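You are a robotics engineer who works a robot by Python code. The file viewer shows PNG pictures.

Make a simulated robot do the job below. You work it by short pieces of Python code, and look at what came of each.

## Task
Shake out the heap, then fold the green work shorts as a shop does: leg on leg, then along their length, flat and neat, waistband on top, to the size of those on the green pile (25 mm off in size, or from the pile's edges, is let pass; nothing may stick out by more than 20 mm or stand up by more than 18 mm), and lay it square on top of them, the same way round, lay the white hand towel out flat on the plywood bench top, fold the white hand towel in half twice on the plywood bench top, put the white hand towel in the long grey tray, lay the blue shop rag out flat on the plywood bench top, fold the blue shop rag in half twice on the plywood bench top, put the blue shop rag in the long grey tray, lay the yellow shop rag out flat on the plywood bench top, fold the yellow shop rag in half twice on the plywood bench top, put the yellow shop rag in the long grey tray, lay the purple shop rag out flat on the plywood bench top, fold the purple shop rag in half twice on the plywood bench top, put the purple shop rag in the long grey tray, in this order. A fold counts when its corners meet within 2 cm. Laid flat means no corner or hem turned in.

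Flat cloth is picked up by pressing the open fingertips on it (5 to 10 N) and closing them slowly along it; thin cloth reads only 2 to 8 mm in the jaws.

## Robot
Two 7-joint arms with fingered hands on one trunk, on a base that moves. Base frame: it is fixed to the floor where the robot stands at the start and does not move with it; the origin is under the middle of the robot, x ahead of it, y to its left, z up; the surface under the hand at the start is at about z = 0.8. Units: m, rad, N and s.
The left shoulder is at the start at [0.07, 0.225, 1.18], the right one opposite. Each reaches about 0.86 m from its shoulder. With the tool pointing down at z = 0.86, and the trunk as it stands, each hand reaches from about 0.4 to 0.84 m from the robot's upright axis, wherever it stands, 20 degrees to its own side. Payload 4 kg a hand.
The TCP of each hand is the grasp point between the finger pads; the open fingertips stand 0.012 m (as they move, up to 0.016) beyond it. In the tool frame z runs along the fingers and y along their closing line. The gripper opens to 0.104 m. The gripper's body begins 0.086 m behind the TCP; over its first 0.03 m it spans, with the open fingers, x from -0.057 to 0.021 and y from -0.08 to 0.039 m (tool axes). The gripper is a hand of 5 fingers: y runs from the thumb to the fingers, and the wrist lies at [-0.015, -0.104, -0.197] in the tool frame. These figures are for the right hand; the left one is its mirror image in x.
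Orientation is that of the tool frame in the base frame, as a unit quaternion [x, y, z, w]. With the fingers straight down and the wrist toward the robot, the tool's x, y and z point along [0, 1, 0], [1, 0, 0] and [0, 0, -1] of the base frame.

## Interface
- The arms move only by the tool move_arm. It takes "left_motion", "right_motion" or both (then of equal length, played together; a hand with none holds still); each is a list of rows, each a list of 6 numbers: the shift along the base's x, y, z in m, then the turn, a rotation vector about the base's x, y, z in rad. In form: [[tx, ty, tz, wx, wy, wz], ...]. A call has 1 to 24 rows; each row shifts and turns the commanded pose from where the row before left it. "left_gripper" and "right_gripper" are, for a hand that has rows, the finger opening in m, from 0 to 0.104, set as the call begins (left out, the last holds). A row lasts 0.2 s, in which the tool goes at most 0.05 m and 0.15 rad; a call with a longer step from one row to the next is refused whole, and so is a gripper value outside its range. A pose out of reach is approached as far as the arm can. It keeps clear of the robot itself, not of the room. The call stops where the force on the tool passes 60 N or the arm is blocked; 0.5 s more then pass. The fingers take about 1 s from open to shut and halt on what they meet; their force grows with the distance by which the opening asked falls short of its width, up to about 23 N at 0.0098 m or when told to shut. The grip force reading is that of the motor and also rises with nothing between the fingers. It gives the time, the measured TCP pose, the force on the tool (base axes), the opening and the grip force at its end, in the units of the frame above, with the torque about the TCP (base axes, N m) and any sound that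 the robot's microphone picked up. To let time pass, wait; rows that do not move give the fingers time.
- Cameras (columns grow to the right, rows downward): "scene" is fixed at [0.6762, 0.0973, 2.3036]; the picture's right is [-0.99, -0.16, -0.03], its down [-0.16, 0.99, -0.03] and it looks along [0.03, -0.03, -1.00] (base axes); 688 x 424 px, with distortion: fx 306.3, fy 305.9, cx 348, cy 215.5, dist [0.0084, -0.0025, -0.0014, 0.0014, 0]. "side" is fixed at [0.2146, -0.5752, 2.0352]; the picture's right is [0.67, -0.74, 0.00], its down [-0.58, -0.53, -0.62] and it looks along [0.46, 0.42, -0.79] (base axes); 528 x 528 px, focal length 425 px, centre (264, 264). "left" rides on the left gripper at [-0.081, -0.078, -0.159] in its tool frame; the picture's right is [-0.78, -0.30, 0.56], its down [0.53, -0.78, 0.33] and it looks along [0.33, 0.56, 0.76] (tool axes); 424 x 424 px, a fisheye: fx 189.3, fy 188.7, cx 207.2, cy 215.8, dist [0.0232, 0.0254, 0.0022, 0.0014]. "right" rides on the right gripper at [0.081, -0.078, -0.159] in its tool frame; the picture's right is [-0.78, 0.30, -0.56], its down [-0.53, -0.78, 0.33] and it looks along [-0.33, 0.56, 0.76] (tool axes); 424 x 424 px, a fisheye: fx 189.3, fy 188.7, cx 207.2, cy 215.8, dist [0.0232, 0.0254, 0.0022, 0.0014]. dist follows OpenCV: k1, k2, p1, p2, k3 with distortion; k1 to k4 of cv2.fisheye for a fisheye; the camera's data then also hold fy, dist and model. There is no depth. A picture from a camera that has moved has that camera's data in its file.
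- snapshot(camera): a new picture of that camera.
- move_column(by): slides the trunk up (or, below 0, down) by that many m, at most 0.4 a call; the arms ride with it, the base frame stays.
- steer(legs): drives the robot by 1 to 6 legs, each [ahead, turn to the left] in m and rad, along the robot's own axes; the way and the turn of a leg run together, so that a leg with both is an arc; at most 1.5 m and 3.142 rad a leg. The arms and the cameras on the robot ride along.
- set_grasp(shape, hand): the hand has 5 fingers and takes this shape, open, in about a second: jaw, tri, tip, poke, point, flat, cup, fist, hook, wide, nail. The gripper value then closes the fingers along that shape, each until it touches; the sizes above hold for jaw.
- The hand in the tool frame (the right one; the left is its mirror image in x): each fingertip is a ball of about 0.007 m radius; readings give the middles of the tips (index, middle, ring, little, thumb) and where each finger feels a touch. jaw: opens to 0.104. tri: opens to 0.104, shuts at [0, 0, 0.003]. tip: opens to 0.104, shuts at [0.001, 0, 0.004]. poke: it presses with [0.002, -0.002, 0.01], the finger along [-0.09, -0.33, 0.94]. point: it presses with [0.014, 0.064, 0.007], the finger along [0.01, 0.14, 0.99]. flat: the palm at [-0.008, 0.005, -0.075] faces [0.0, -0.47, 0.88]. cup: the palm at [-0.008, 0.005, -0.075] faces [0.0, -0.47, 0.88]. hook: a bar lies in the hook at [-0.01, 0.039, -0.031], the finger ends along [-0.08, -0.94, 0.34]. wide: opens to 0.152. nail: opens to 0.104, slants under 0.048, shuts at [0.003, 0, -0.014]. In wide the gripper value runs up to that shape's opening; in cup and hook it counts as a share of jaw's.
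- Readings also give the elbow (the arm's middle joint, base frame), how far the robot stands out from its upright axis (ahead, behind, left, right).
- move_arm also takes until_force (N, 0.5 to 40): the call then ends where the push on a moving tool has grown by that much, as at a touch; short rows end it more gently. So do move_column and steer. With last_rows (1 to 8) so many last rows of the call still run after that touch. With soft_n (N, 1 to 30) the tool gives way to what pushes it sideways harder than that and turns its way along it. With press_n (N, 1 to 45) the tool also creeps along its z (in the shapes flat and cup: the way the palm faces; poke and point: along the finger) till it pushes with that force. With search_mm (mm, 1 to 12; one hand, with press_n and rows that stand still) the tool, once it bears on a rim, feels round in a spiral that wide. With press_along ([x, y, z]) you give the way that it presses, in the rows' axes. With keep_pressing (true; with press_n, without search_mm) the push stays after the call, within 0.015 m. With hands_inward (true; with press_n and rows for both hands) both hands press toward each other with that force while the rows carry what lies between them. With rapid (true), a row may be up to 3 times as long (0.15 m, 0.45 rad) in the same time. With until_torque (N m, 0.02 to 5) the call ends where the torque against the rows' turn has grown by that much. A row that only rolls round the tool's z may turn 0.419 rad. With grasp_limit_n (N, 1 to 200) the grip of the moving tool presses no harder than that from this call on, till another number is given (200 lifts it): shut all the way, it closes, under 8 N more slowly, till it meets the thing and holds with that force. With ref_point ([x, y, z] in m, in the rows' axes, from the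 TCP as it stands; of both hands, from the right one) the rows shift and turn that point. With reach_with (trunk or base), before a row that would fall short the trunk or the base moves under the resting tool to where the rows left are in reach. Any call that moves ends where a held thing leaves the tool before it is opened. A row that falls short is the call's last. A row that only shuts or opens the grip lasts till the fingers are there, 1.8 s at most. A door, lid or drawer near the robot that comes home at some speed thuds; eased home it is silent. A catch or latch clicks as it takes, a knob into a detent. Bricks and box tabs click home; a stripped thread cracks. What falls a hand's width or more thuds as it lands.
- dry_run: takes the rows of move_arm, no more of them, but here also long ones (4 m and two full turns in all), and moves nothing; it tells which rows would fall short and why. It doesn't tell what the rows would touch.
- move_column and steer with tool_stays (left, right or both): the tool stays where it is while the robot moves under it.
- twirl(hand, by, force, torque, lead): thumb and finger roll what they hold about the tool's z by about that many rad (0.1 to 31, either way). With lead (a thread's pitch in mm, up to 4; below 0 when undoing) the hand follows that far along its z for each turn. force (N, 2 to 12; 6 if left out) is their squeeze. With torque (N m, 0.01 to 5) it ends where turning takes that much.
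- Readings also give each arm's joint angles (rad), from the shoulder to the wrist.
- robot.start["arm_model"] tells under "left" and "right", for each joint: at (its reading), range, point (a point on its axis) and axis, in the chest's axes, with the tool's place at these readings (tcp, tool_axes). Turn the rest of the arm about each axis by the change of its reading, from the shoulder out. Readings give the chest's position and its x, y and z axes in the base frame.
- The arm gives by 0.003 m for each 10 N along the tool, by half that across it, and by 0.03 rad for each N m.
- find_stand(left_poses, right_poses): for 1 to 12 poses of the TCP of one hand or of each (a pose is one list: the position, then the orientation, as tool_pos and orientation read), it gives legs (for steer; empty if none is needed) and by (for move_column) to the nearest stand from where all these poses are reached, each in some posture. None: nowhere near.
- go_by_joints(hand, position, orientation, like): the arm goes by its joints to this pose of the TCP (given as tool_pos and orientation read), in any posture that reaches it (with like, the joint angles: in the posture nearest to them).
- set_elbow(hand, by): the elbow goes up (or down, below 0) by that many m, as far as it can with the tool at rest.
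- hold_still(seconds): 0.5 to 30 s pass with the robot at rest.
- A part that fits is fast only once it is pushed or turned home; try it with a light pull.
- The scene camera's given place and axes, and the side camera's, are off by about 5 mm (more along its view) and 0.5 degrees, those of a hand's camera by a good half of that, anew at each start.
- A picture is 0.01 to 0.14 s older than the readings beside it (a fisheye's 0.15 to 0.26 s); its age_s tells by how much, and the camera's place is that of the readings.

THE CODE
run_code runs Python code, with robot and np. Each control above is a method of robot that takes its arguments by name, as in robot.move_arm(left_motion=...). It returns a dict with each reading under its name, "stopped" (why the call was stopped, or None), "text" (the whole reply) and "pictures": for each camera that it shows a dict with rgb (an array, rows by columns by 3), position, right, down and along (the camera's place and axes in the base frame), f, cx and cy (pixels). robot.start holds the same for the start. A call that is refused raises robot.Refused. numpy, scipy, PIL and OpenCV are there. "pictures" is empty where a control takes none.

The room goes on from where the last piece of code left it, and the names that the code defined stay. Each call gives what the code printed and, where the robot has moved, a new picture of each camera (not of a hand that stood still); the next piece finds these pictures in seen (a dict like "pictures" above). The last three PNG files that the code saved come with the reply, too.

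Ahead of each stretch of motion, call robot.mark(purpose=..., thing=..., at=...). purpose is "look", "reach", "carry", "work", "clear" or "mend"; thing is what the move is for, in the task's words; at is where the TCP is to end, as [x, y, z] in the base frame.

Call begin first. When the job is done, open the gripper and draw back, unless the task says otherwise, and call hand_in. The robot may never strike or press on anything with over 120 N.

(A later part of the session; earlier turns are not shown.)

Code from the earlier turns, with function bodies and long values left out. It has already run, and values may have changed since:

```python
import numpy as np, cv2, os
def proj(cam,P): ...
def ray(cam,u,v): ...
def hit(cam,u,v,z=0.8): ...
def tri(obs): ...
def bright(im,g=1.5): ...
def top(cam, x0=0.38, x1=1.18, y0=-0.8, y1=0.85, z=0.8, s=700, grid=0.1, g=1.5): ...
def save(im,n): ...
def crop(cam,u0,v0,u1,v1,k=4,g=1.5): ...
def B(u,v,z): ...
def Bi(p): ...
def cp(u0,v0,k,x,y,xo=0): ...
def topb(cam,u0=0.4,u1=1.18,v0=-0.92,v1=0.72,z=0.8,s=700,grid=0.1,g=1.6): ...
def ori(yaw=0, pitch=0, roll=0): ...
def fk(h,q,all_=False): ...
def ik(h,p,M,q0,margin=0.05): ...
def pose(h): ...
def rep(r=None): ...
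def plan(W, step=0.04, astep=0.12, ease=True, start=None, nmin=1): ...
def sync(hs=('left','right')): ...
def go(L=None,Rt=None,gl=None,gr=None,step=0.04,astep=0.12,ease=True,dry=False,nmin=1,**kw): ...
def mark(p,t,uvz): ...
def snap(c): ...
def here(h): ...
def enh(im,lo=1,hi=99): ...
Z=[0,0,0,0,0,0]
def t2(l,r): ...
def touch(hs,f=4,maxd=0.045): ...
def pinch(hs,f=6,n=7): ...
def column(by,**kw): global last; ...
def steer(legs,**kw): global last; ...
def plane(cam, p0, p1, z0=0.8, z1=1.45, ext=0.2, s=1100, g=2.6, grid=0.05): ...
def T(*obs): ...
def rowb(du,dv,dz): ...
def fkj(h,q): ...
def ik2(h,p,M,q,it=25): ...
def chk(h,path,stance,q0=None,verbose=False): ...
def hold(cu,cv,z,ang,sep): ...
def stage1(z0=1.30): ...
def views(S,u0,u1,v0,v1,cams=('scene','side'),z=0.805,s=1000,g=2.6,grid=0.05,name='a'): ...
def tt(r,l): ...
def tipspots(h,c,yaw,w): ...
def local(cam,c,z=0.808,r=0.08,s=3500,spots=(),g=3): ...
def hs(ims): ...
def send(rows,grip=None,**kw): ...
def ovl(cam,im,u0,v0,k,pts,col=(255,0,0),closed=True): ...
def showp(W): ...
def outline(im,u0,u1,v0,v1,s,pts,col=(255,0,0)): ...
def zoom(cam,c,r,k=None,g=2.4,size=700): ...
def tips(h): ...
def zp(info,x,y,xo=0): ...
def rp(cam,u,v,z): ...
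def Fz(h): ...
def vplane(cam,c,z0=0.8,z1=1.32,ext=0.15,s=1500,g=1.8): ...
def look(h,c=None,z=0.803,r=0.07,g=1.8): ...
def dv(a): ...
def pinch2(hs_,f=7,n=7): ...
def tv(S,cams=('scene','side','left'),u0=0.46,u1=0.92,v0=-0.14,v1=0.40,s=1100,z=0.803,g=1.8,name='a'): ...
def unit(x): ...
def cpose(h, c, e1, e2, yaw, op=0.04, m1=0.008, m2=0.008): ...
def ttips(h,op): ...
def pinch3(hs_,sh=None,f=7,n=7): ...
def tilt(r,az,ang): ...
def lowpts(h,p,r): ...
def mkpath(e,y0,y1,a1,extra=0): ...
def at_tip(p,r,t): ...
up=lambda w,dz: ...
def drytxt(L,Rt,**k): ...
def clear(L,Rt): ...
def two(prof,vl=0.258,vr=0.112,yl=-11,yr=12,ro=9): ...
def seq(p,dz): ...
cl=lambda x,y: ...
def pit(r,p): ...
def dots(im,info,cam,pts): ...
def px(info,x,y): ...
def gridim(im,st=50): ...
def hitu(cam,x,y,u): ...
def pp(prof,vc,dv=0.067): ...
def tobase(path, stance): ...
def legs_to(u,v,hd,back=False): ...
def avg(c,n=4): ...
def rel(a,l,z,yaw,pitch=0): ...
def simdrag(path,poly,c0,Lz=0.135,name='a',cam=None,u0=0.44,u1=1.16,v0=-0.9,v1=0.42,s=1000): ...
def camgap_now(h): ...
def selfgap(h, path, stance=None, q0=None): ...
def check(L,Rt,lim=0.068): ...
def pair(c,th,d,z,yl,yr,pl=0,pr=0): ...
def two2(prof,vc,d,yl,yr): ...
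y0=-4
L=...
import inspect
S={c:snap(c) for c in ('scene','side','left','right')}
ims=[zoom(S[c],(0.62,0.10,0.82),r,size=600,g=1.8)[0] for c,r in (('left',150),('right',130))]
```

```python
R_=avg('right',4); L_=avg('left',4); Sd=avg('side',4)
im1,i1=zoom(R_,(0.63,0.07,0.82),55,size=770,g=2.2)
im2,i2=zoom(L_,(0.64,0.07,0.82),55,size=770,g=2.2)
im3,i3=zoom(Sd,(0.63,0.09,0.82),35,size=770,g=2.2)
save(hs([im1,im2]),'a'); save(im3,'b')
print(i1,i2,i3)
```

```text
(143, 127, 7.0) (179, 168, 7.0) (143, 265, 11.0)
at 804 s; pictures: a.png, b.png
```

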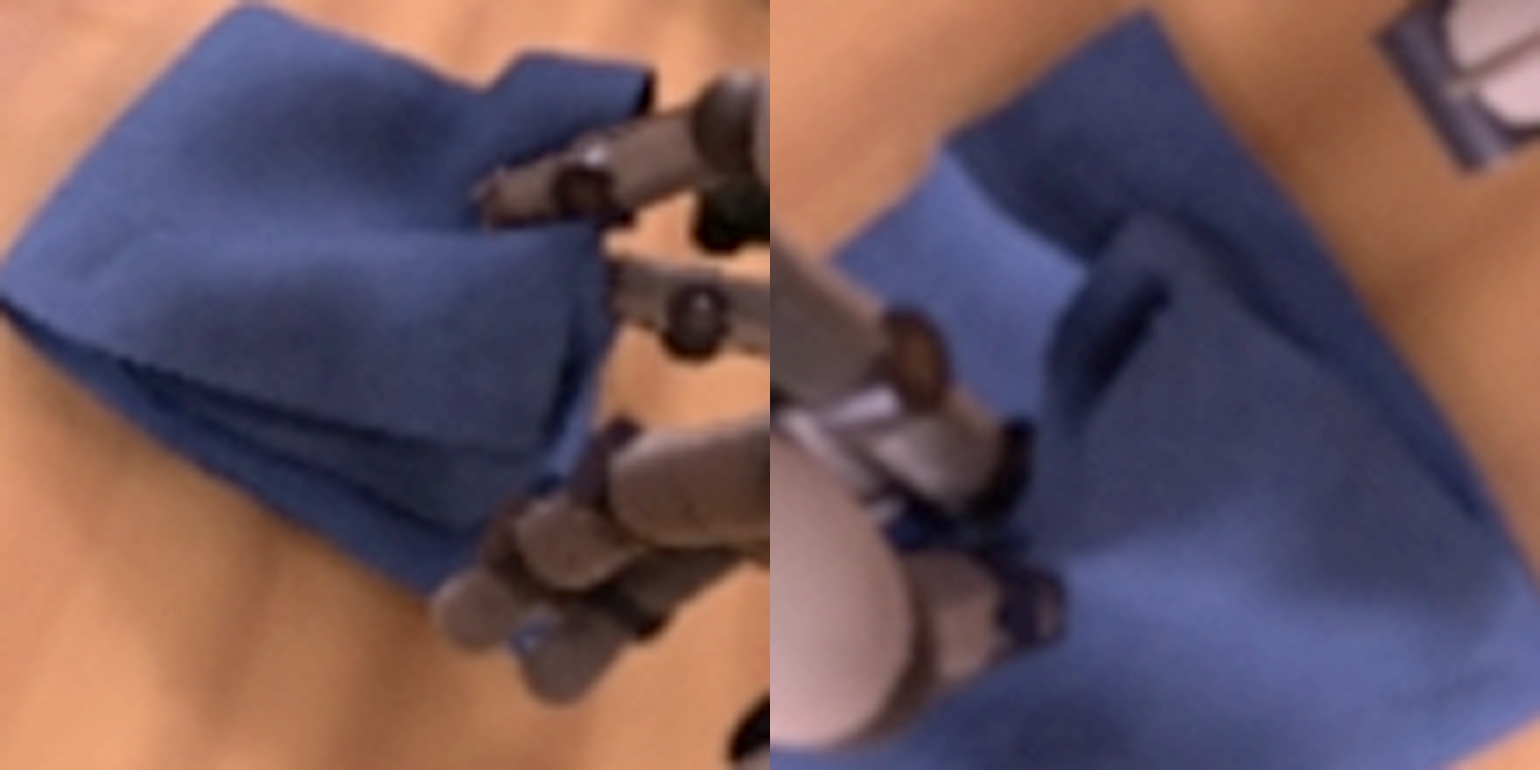

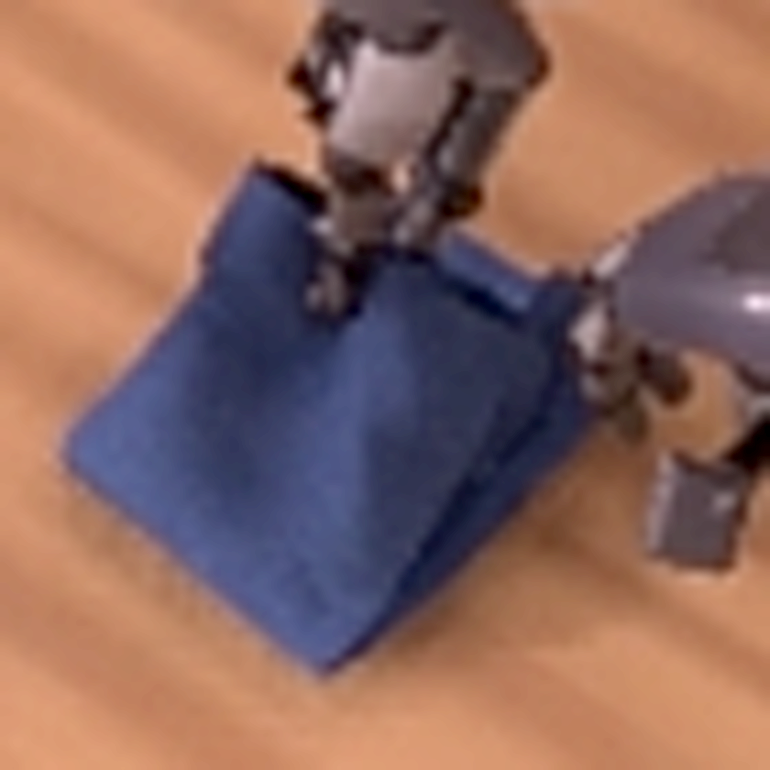

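```python
print(T((R_,)+tuple(px(i1,540,455)),(L_,)+tuple(px(i2,398,293))))
print(T((R_,)+tuple(px(i1,500,535)),(L_,)+tuple(px(i2,370,212))))
print('left top corner',T((R_,)+tuple(px(i1,650,68)),(Sd,)+tuple(px(i3,255,162))))
print('crease R',T((R_,)+tuple(px(i1,0,290)),(Sd,)+tuple(px(i3,322,672))))
print('crease L',T((R_,)+tuple(px(i1,245,5)),(Sd,)+tuple(px(i3,62,455))))
print('rib far',hit(L_,*px(i2,178,142),0.812), hit(L_,*px(i2,375,8),0.806))
```

```text
(array([0.6553, 0.0536, 0.8468]), array([0.0017, 0.0017]))
(array([0.6663, 0.0538, 0.8173]), array([0.002, 0.002]))
left top corner (array([0.6432, 0.1427, 0.8825]), array([0.0017, 0.0017]))
crease R (array([0.5463, 0.0451, 0.8113]), array([0.0005, 0.0005]))
crease L (array([0.5586, 0.1604, 0.8161]), array([0.0009, 0.0009]))
rib far [0.67530554 0.17677879 0.812     ] [0.67813196 0.13710592 0.806     ]
at 804 s; pictures: none, as the robot has not moved
```

```python
r38=pit(ori(-4),-38); r40=pit(ori(-4),-40)
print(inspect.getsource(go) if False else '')
L=[((0.650,0.091,0.855),r38),((0.663,0.087,0.850),r40)]
print(check(L,None))
mark('work','blue shop rag',(0.670,0.099,0.826))
go(L,None,step=0.012)
rep()
R_=avg('right',3); L_=avg('left',3); Sd=avg('side',3)
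im1,i1=zoom(R_,(0.64,0.08,0.82),60,size=600,g=2.2)
im2,i2=zoom(L_,(0.65,0.07,0.82),60,size=600,g=2.2)
im3,i3=zoom(Sd,(0.63,0.09,0.82),35,size=600,g=2.2)
save(hs([im1,im2,im3]),'a')
```

```text
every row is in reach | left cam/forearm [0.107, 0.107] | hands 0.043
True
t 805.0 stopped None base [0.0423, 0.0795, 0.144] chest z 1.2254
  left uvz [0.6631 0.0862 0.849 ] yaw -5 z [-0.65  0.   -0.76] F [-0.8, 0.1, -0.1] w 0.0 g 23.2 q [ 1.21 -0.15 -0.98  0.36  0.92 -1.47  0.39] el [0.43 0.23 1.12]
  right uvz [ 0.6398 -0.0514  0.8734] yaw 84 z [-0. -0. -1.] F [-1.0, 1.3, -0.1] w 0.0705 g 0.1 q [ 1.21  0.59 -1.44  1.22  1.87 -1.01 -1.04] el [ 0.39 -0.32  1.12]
at 806 s; pictures: scene, left, side, a.png
```

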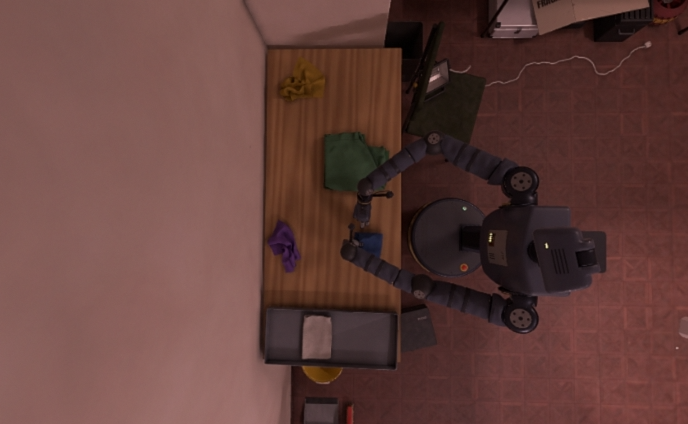

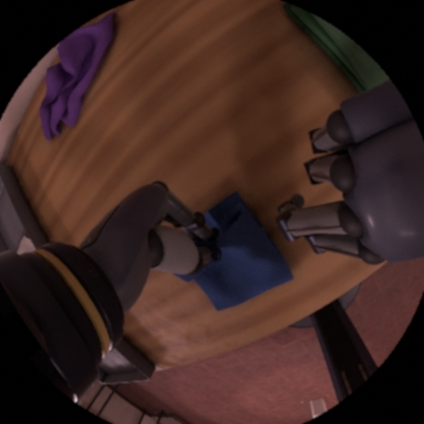

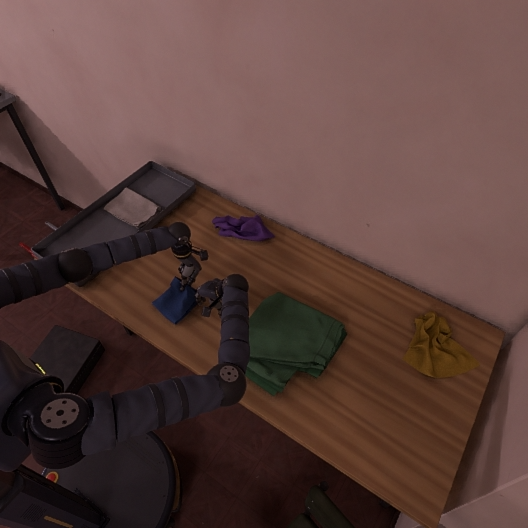

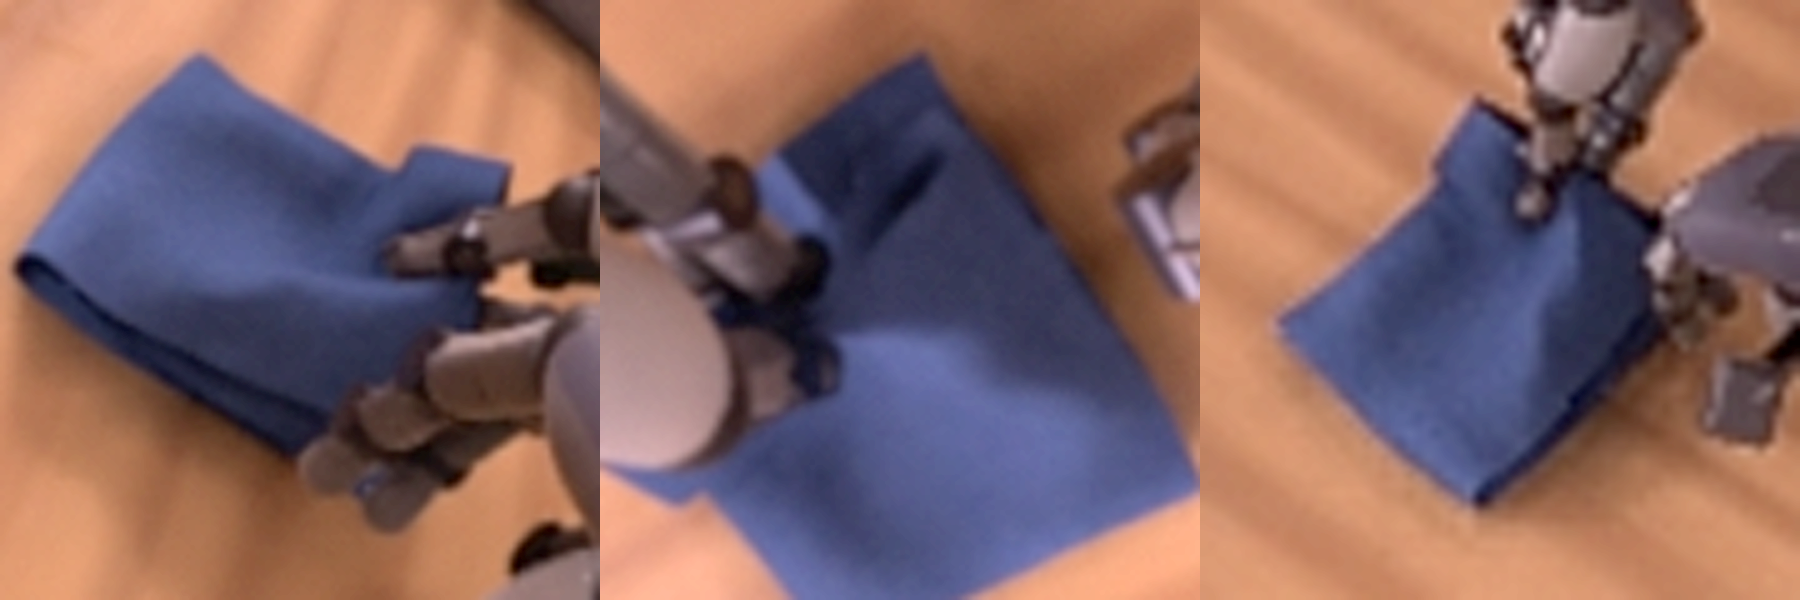

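```python
print('bottom corner',Bi(hit(L_,*px(i2,322,52),0.806)))
print('2nd layer corner',Bi(hit(L_,*px(i2,335,103),0.818)),'top corner',Bi(hit(L_,*px(i2,352,150),0.845)))
print('left top corner',T((R_,)+tuple(px(i1,510,165)),(Sd,)+tuple(px(i3,278,97))))
print('crease R',T((R_,)+tuple(px(i1,15,265)),(Sd,)+tuple(px(i3,280,505))))
print('crease L',T((R_,)+tuple(px(i1,200,52)),(Sd,)+tuple(px(i3,78,325))))
L=[((0.665,0.092,0.838),r40),((0.666,0.099,0.827),r40)]
print(check(L,None))
```

```text
bottom corner [0.69257536 0.03206362 0.806     ]
2nd layer corner [0.68245153 0.03560686 0.818     ] top corner [0.67570159 0.03532771 0.845     ]
left top corner (array([0.6741, 0.1305, 0.8765]), array([0.0018, 0.0018]))
crease R (array([0.5565, 0.0379, 0.8167]), array([0., 0.]))
crease L (array([0.573 , 0.1566, 0.8212]), array([0.0003, 0.0003]))
every row is in reach | left cam/forearm [0.107, 0.107] | hands 0.038
True
at 806 s; pictures: scene, side
```

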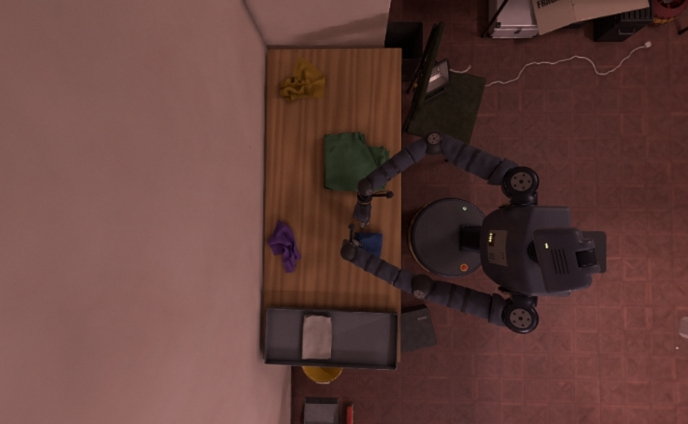

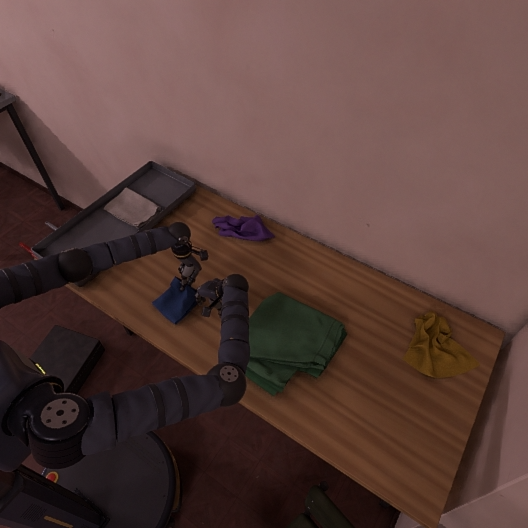

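```python
rA=pit(ori(-1),-40); rB=pit(ori(2),-40)
L=[((0.665,0.092,0.838),rA),((0.666,0.098,0.827),rB)]
if check(L,None):
    go(L,None,step=0.010)
rep()
R_=avg('right',3); L_=avg('left',3); Sd=avg('side',3)
im1,i1=zoom(R_,(0.64,0.08,0.82),60,size=600,g=2.2)
im2,i2=zoom(L_,(0.65,0.08,0.82),75,size=600,g=2.2)
im3,i3=zoom(Sd,(0.63,0.09,0.82),35,size=600,g=2.2)
save(hs([im1,im2,im3]),'a')
```

```text
left hand would fall short: row 1 (row 1: the arm is stretched; short by 0.005 m and 0.017 rad; the last pose is in reach with the trunk moved by -0.05 m; with reach_with the robot looks for a place from which the rows are in reach) | left cam/forearm [0.107, 0.107] | hands 0.032
t 805.0 stopped None base [0.0423, 0.0795, 0.144] chest z 1.2254
  left uvz [0.6631 0.0862 0.849 ] yaw -5 z [-0.65  0.   -0.76] F [-0.8, 0.1, -0.1] w 0.0 g 23.2 q [ 1.21 -0.15 -0.98  0.36  0.92 -1.47  0.39] el [0.43 0.23 1.12]
  right uvz [ 0.6398 -0.0514  0.8734] yaw 84 z [-0. -0. -1.] F [-1.0, 1.3, -0.1] w 0.0705 g 0.1 q [ 1.21  0.59 -1.44  1.22  1.87 -1.01 -1.04] el [ 0.39 -0.32  1.12]
at 806 s; pictures: scene, side, a.png
```

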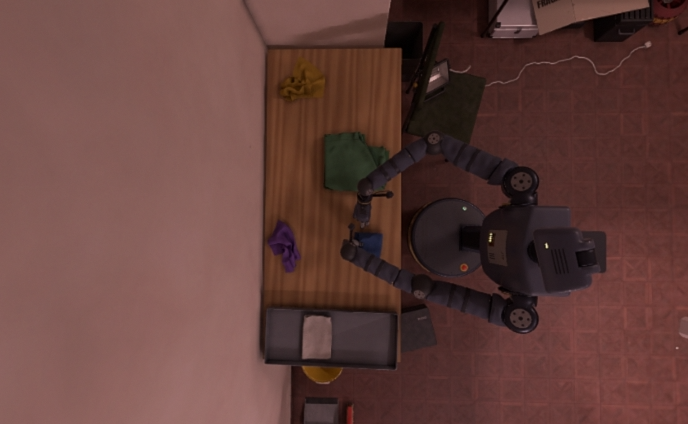

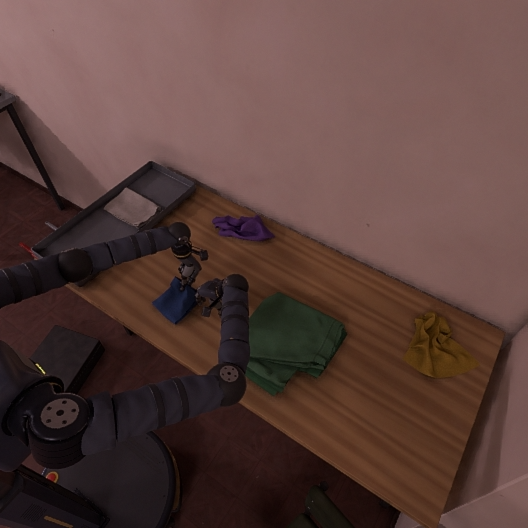

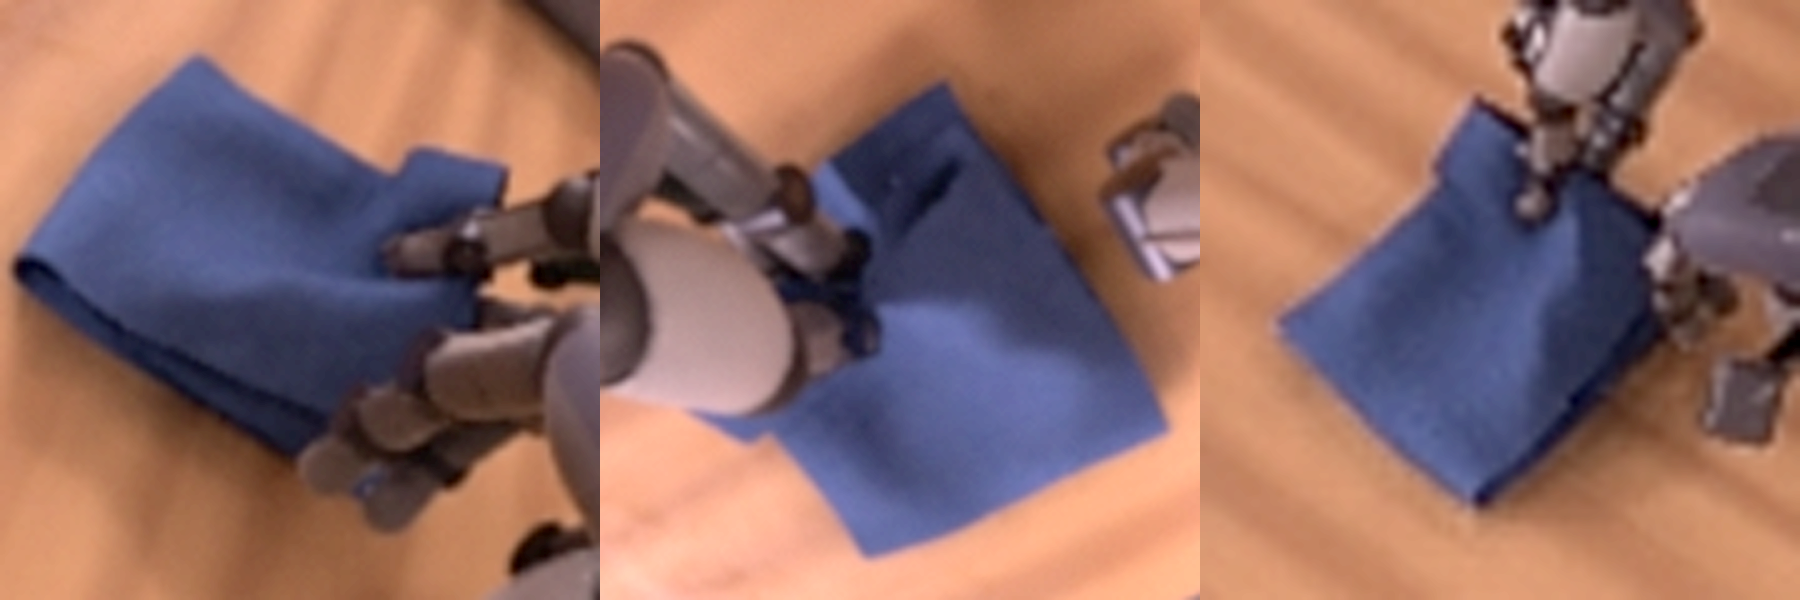

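```python
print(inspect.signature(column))
r=robot.move_column(by=-0.07,tool_stays='both'); last=r
try:
    sync()
except Exception as e: print('sync',e)
rep()
L=[((0.665,0.092,0.838),rA),((0.666,0.098,0.827),rB)]
if check(L,None):
    go(L,None,step=0.010)
rep()
R_=avg('right',3); L_=avg('left',3); Sd=avg('side',3)
im1,i1=zoom(R_,(0.64,0.08,0.82),60,size=600,g=2.2)
im2,i2=zoom(L_,(0.65,0.08,0.82),75,size=600,g=2.2)
im3,i3=zoom(Sd,(0.63,0.09,0.82),35,size=600,g=2.2)
save(hs([im1,im2,im3]),'a')
```

```text
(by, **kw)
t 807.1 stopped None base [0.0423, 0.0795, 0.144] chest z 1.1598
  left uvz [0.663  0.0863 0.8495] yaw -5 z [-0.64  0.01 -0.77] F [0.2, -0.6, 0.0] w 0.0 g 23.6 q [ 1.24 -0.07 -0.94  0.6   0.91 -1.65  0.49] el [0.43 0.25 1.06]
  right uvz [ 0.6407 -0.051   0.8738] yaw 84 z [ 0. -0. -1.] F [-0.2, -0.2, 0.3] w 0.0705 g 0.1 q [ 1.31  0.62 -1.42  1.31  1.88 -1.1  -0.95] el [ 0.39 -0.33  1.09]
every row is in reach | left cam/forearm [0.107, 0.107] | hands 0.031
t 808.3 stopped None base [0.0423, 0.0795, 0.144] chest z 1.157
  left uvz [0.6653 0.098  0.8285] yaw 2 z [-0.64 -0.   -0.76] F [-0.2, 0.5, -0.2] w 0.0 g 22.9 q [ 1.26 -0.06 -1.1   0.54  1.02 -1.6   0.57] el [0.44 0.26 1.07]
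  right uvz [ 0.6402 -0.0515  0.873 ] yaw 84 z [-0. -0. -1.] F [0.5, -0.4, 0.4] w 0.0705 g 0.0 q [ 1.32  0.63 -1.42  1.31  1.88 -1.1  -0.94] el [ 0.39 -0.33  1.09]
at 808 s; pictures: scene, left, side, a.png
```

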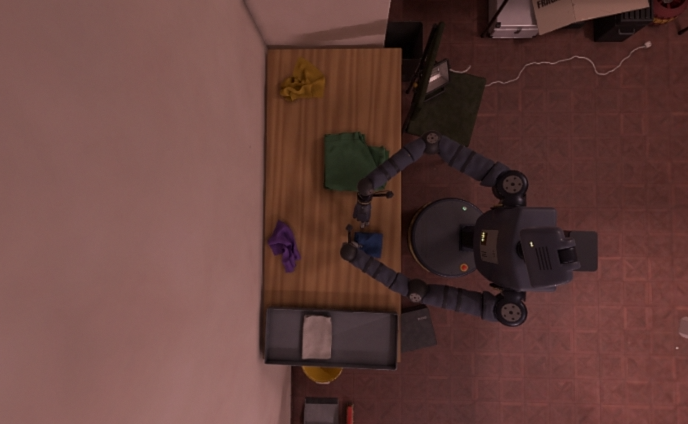

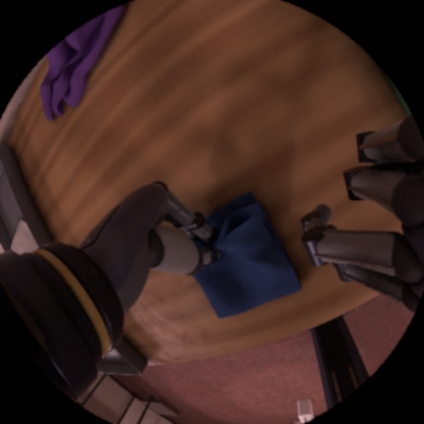

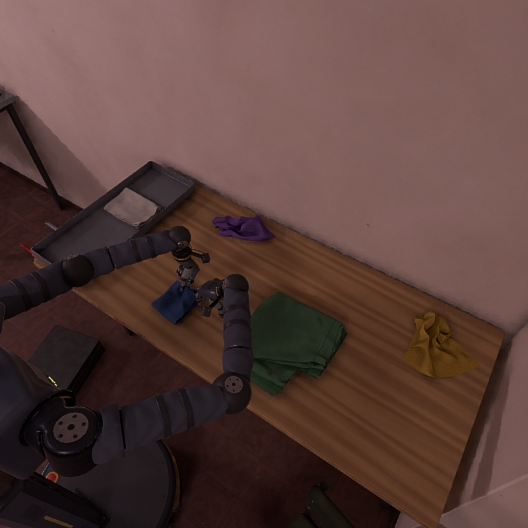

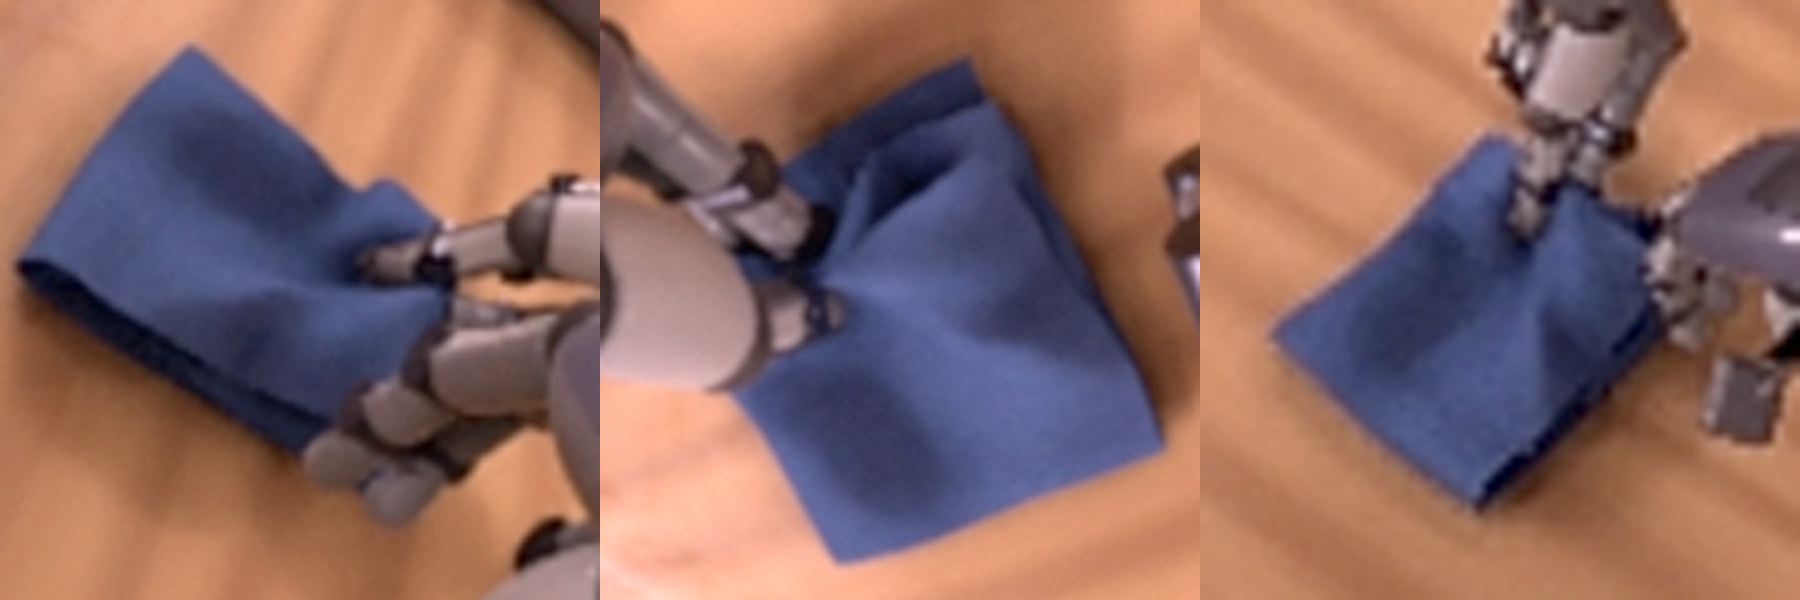

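```python
L1=[((0.669,0.098,0.831),rB)]
L2=[((0.685,0.098,0.833),pit(ori(2),-34)),((0.705,0.098,0.838),pit(ori(2),-24)),((0.725,0.105,0.860),pit(ori(0),-10)),((0.70,0.16,0.90),pit(ori(-4),10))]
if check(L1+L2,None):
    mark('clear','blue shop rag',(0.70,0.16,0.90))
    go(L1,None,gl=0.026,nmin=3)
    go(L2,None,step=0.02)
rep()
R_=avg('right',3); L_=avg('left',3); Sd=avg('side',3)
im1,i1=zoom(R_,(0.64,0.08,0.82),60,size=600,g=2.2)
im2,i2=zoom(L_,(0.63,0.09,0.82),75,size=600,g=2.2)
im3,i3=zoom(Sd,(0.63,0.09,0.82),35,size=600,g=2.2)
save(hs([im1,im2,im3]),'a')
```

```text
every row is in reach | left cam/forearm [0.107, 0.107, 0.107, 0.107, 0.107] | hands 0.033
t 812.0 stopped None base [0.0423, 0.0795, 0.144] chest z 1.1589
  left uvz [0.6985 0.1601 0.9008] yaw -4 z [ 0.17 -0.   -0.99] F [-0.8, -0.5, -0.8] w 0.027 g 0.1 q [ 1.22  0.54 -1.35  1.66  0.56 -1.23  1.12] el [0.4  0.45 1.06]
  right uvz [ 0.6402 -0.0513  0.8725] yaw 84 z [-0. -0. -1.] F [-0.2, -0.5, 0.9] w 0.0705 g 0.0 q [ 1.31  0.62 -1.42  1.31  1.88 -1.1  -0.94] el [ 0.39 -0.33  1.09]
at 812 s; pictures: scene, left, side, a.png
```

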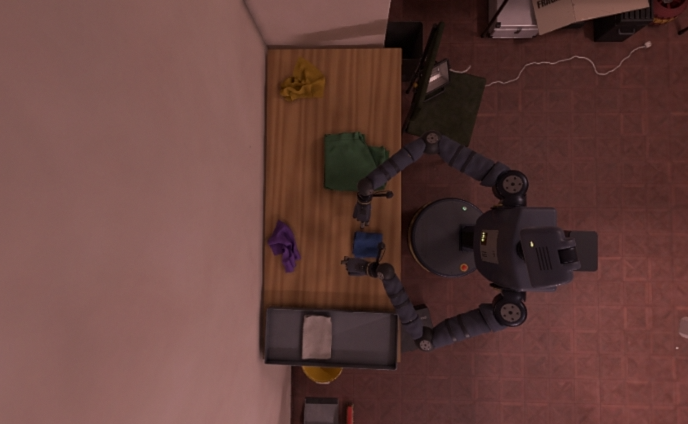

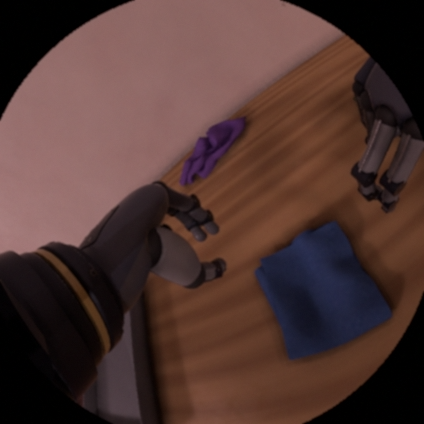

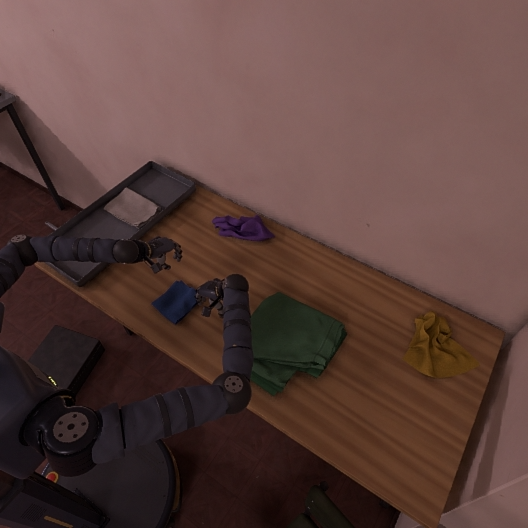

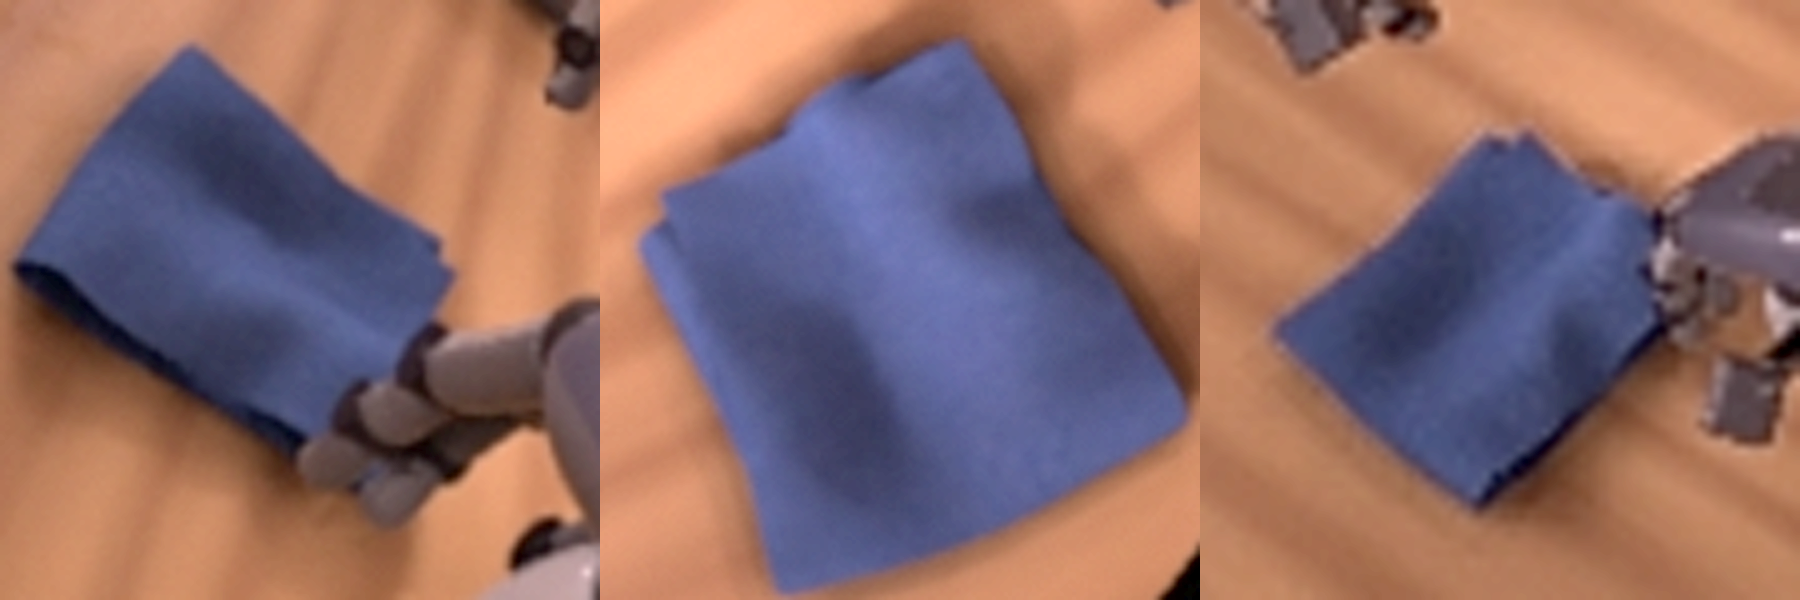

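```python
Sc=avg('scene',4)
print('top left',T((R_,)+tuple(px(i1,455,272)),(Sd,)+tuple(px(i3,328,132)),(L_,)+tuple(px(i2,63,190))))
print('bot left',T((R_,)+tuple(px(i1,440,240)),(Sd,)+tuple(px(i3,287,133)),(L_,)+tuple(px(i2,38,240))))
print('crease R',T((R_,)+tuple(px(i1,12,265)),(Sd,)+tuple(px(i3,278,510)),(L_,)+tuple(px(i2,590,420))))
print('crease L',T((R_,)+tuple(px(i1,190,42)),(Sd,)+tuple(px(i3,73,332)),(L_,)+tuple(px(i2,180,595))))
for z in (0.808,0.815,0.822): print('right far',z,Bi(hit(L_,*px(i2,362,38),z)))
tv({'scene':Sc,'left':L_,'side':Sd},cams=('scene','left','side'),u0=0.52,u1=0.74,v0=-0.01,v1=0.21,s=2600,z=0.812,name='a',g=2.2)
im,ii=zoom(R_,(0.66,0.04,0.815),40,size=800,g=2.6); save(im,'b')
```

```text
top left (array([0.6987, 0.1355, 0.8218]), array([0.0028, 0.0009, 0.0019]))
bot left (array([0.6913, 0.1517, 0.8171]), array([0.0019, 0.0009, 0.0011]))
crease R (array([0.5586, 0.0422, 0.8083]), array([0.003 , 0.0012, 0.0037]))
crease L (array([0.5705, 0.1552, 0.8224]), array([0.0027, 0.0017, 0.0041]))
right far 0.808 [0.68977237 0.02767178 0.808     ]
right far 0.815 [0.68677694 0.02942838 0.815     ]
right far 0.822 [0.6837815  0.03118498 0.822     ]
at 812 s; pictures: a.png, b.png
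```

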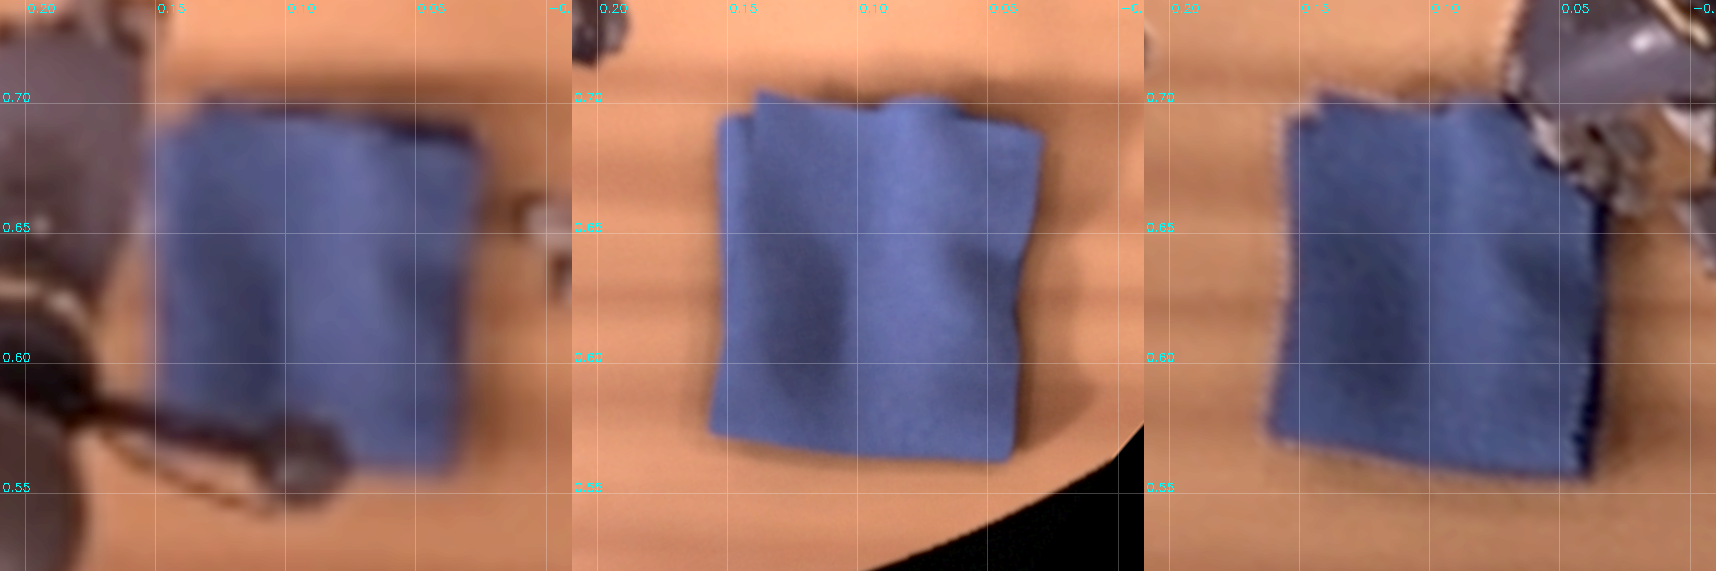

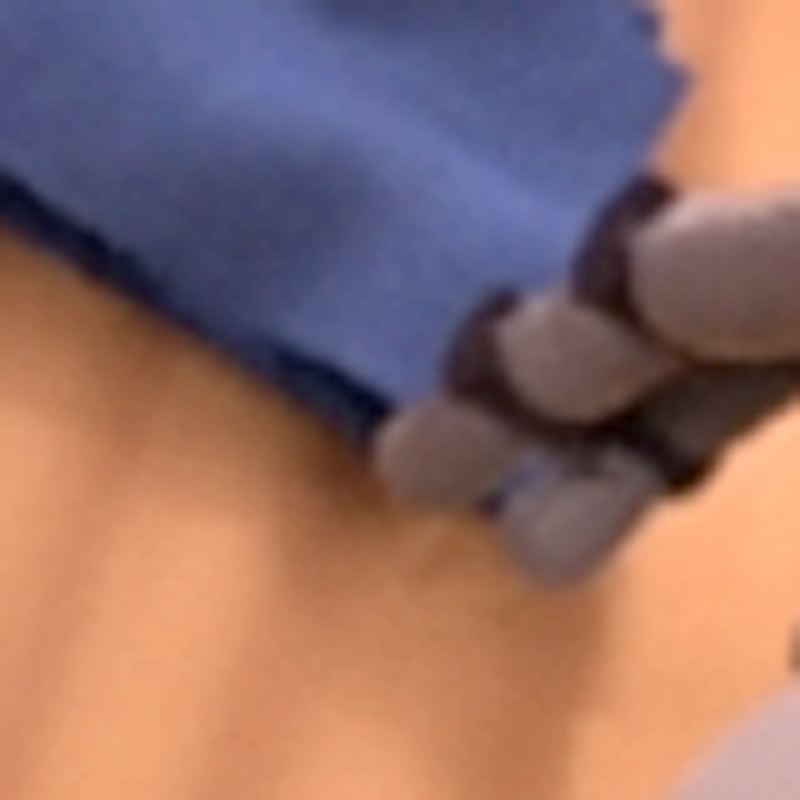

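```python
print(tips('right'))
for r in (ori(84),pit(ori(84),5),ori(84,5),ori(84,0,5)):
    try: print(np.round(r.as_matrix(),3))
    except Exception as e: print(np.round(r,3))
print(Z)
print(last['text'][:1500])
```

```text
[[ 0.63524377 -0.00874841  0.86821672]
 [ 0.65322365 -0.0108519   0.86931641]
 [ 0.66401752 -0.06055976  0.92851245]
 [ 0.67634672 -0.06289041  0.93451401]
 [ 0.63641876 -0.0941911   0.86908593]]
[[-0.999 -0.045  0.   ]
 [-0.045  0.999  0.   ]
 [-0.     0.    -1.   ]]
[[-0.995 -0.046  0.086]
 [-0.045  0.999  0.013]
 [-0.087  0.009 -0.996]]
[[-0.999 -0.045 -0.004]
 [-0.045  0.995  0.087]
 [ 0.     0.087 -0.996]]
[[-0.995 -0.045 -0.087]
 [-0.045  0.999 -0.004]
 [ 0.087  0.    -0.996]]
[0, 0, 0, 0, 0, 0]
t: 812.0
left_tool_pos: [0.6667, 0.2627, 0.9008]
left_orientation: [0.676, 0.732, 0.065, 0.054]
left_contact_force: [-0.8, -0.5, -0.8]
left_ft_torque: [0.02, -0.03, 0.02]
left_width: 0.027
left_finger_force: 0.1
left_shape: tri
left_fingertips: [[-0.0088, 0.02, 0.0042], [0.0091, 0.0214, 0.0038], [0.0248, -0.007, -0.0548], [0.0354, -0.0076, -0.0618], [0.0005, -0.0209, 0.0033]]
left_joint angles: [1.223, 0.539, -1.347, 1.658, 0.555, -1.227, 1.117]
left_elbow: [0.3318, 0.503, 1.0628]
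right_tool_pos: [0.6407, 0.0449, 0.8725]
right_orientation: [-0.025, 1.0, -0.001, 0.0]
right_contact_force: [-0.2, -0.5, 0.9]
right_ft_torque: [0.01, 0.02, 0.01]
right_width: 0.0705
right_finger_force: 0.0
right_shape: tri
right_fingertips: [[0.0092, 0.0419, 0.0042], [-0.0089, 0.0416, 0.0031], [-0.0246, -0.0069, -0.056], [-0.0371, -0.008, -0.062], [-0.0005, -0.043, 0.0035]]
right_joint angles: [1.312, 0.625, -1.417, 1.307, 1.88, -1.098, -0.944]
right_elbow: [0.4357, -0.2679, 1.0925]
left joints allow a turn about the tool's z of: [2.443, -2.269]
trunk travel left (down, up): [-0.653, 0.287]
robot x, y, heading: [0.0423, 0.0795, 0.144]
stands out: [0.701, 0.27, 0.449, 0.475]
chest position: [0.0416, 0.0791, 1.1589]
chest axes: [[0.9898, 0.1425, -0.0003], [-0.1425, 0.9898, 0.0001], [0.0003, -0.0001, 1.0]]
stops so far: 5, the hardest at 118 N
at 812 s; pictures: none, as the robot has not moved
```

```python
mark('reach','blue shop rag',(0.665,0.073,0.824))
column(0.07); rep()
rS=ori(84,2)
L=[((0.62,0.25,0.96),pit(ori(-4),28)),((0.55,0.27,0.94),pit(ori(-4),45)),((0.52,0.27,0.93),pit(ori(-4),52))]
Rt=[((0.652,0.01,0.90),rS),((0.665,0.070,0.852),rS),((0.665,0.073,0.832),rS)]
if check(L,Rt):
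    go(L,Rt,gl=0.036,gr=0.034)
rep()
R_=avg('right',3); L_=avg('left',3)
im1,i1=zoom(R_,(0.65,0.09,0.82),80,size=700,g=2.2)
im2,i2=zoom(L_,(0.63,0.09,0.82),60,size=700,g=2.2)
save(hs([im1,im2]),'a'); print(tips('right'))
```

```text
t 813.4 stopped None base [0.0423, 0.0795, 0.144] chest z 1.2258
  left uvz [0.698  0.1596 0.9689] yaw -4 z [ 0.17 -0.   -0.99] F [0.2, 0.4, 1.0] w 0.027 g 0.0 q [ 1.23  0.54 -1.35  1.66  0.56 -1.23  1.12] el [0.4  0.45 1.13]
  right uvz [ 0.64   -0.0505  0.9417] yaw 84 z [-0. -0. -1.] F [0.0, -0.2, 0.1] w 0.0705 g 0.0 q [ 1.32  0.62 -1.42  1.31  1.88 -1.1  -0.94] el [ 0.39 -0.33  1.16]
every row is in reach | left cam/forearm [0.107, 0.107, 0.107] | right cam/forearm [0.094, 0.097, 0.097] | hands 0.125
t 815.5 stopped None base [0.0423, 0.0795, 0.144] chest z 1.2262
  left uvz [0.5212 0.2693 0.9313] yaw -7 z [ 0.79 -0.   -0.61] F [-0.7, 0.7, -0.2] w 0.0366 g 0.0 q [ 0.56  1.06 -1.53  2.25 -1.01 -1.3   1.82] el [0.22 0.57 1.07]
  right uvz [0.6638 0.0713 0.8332] yaw 84 z [-0.    0.03 -1.  ] F [-0.4, 0.4, 0.2] w 0.0339 g 0.0 q [ 1.16  0.23 -1.44  0.9   1.83 -0.93 -1.05] el [ 0.42 -0.21  1.1 ]
[[0.6566031  0.09630497 0.830256  ]
 [0.6753758  0.09411643 0.82988704]
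 [0.68754865 0.06014842 0.88888481]
 [0.69986291 0.05755161 0.89480727]
 [0.66077625 0.04669246 0.82925414]]
at 816 s; pictures: scene, right, left, side, a.png
```

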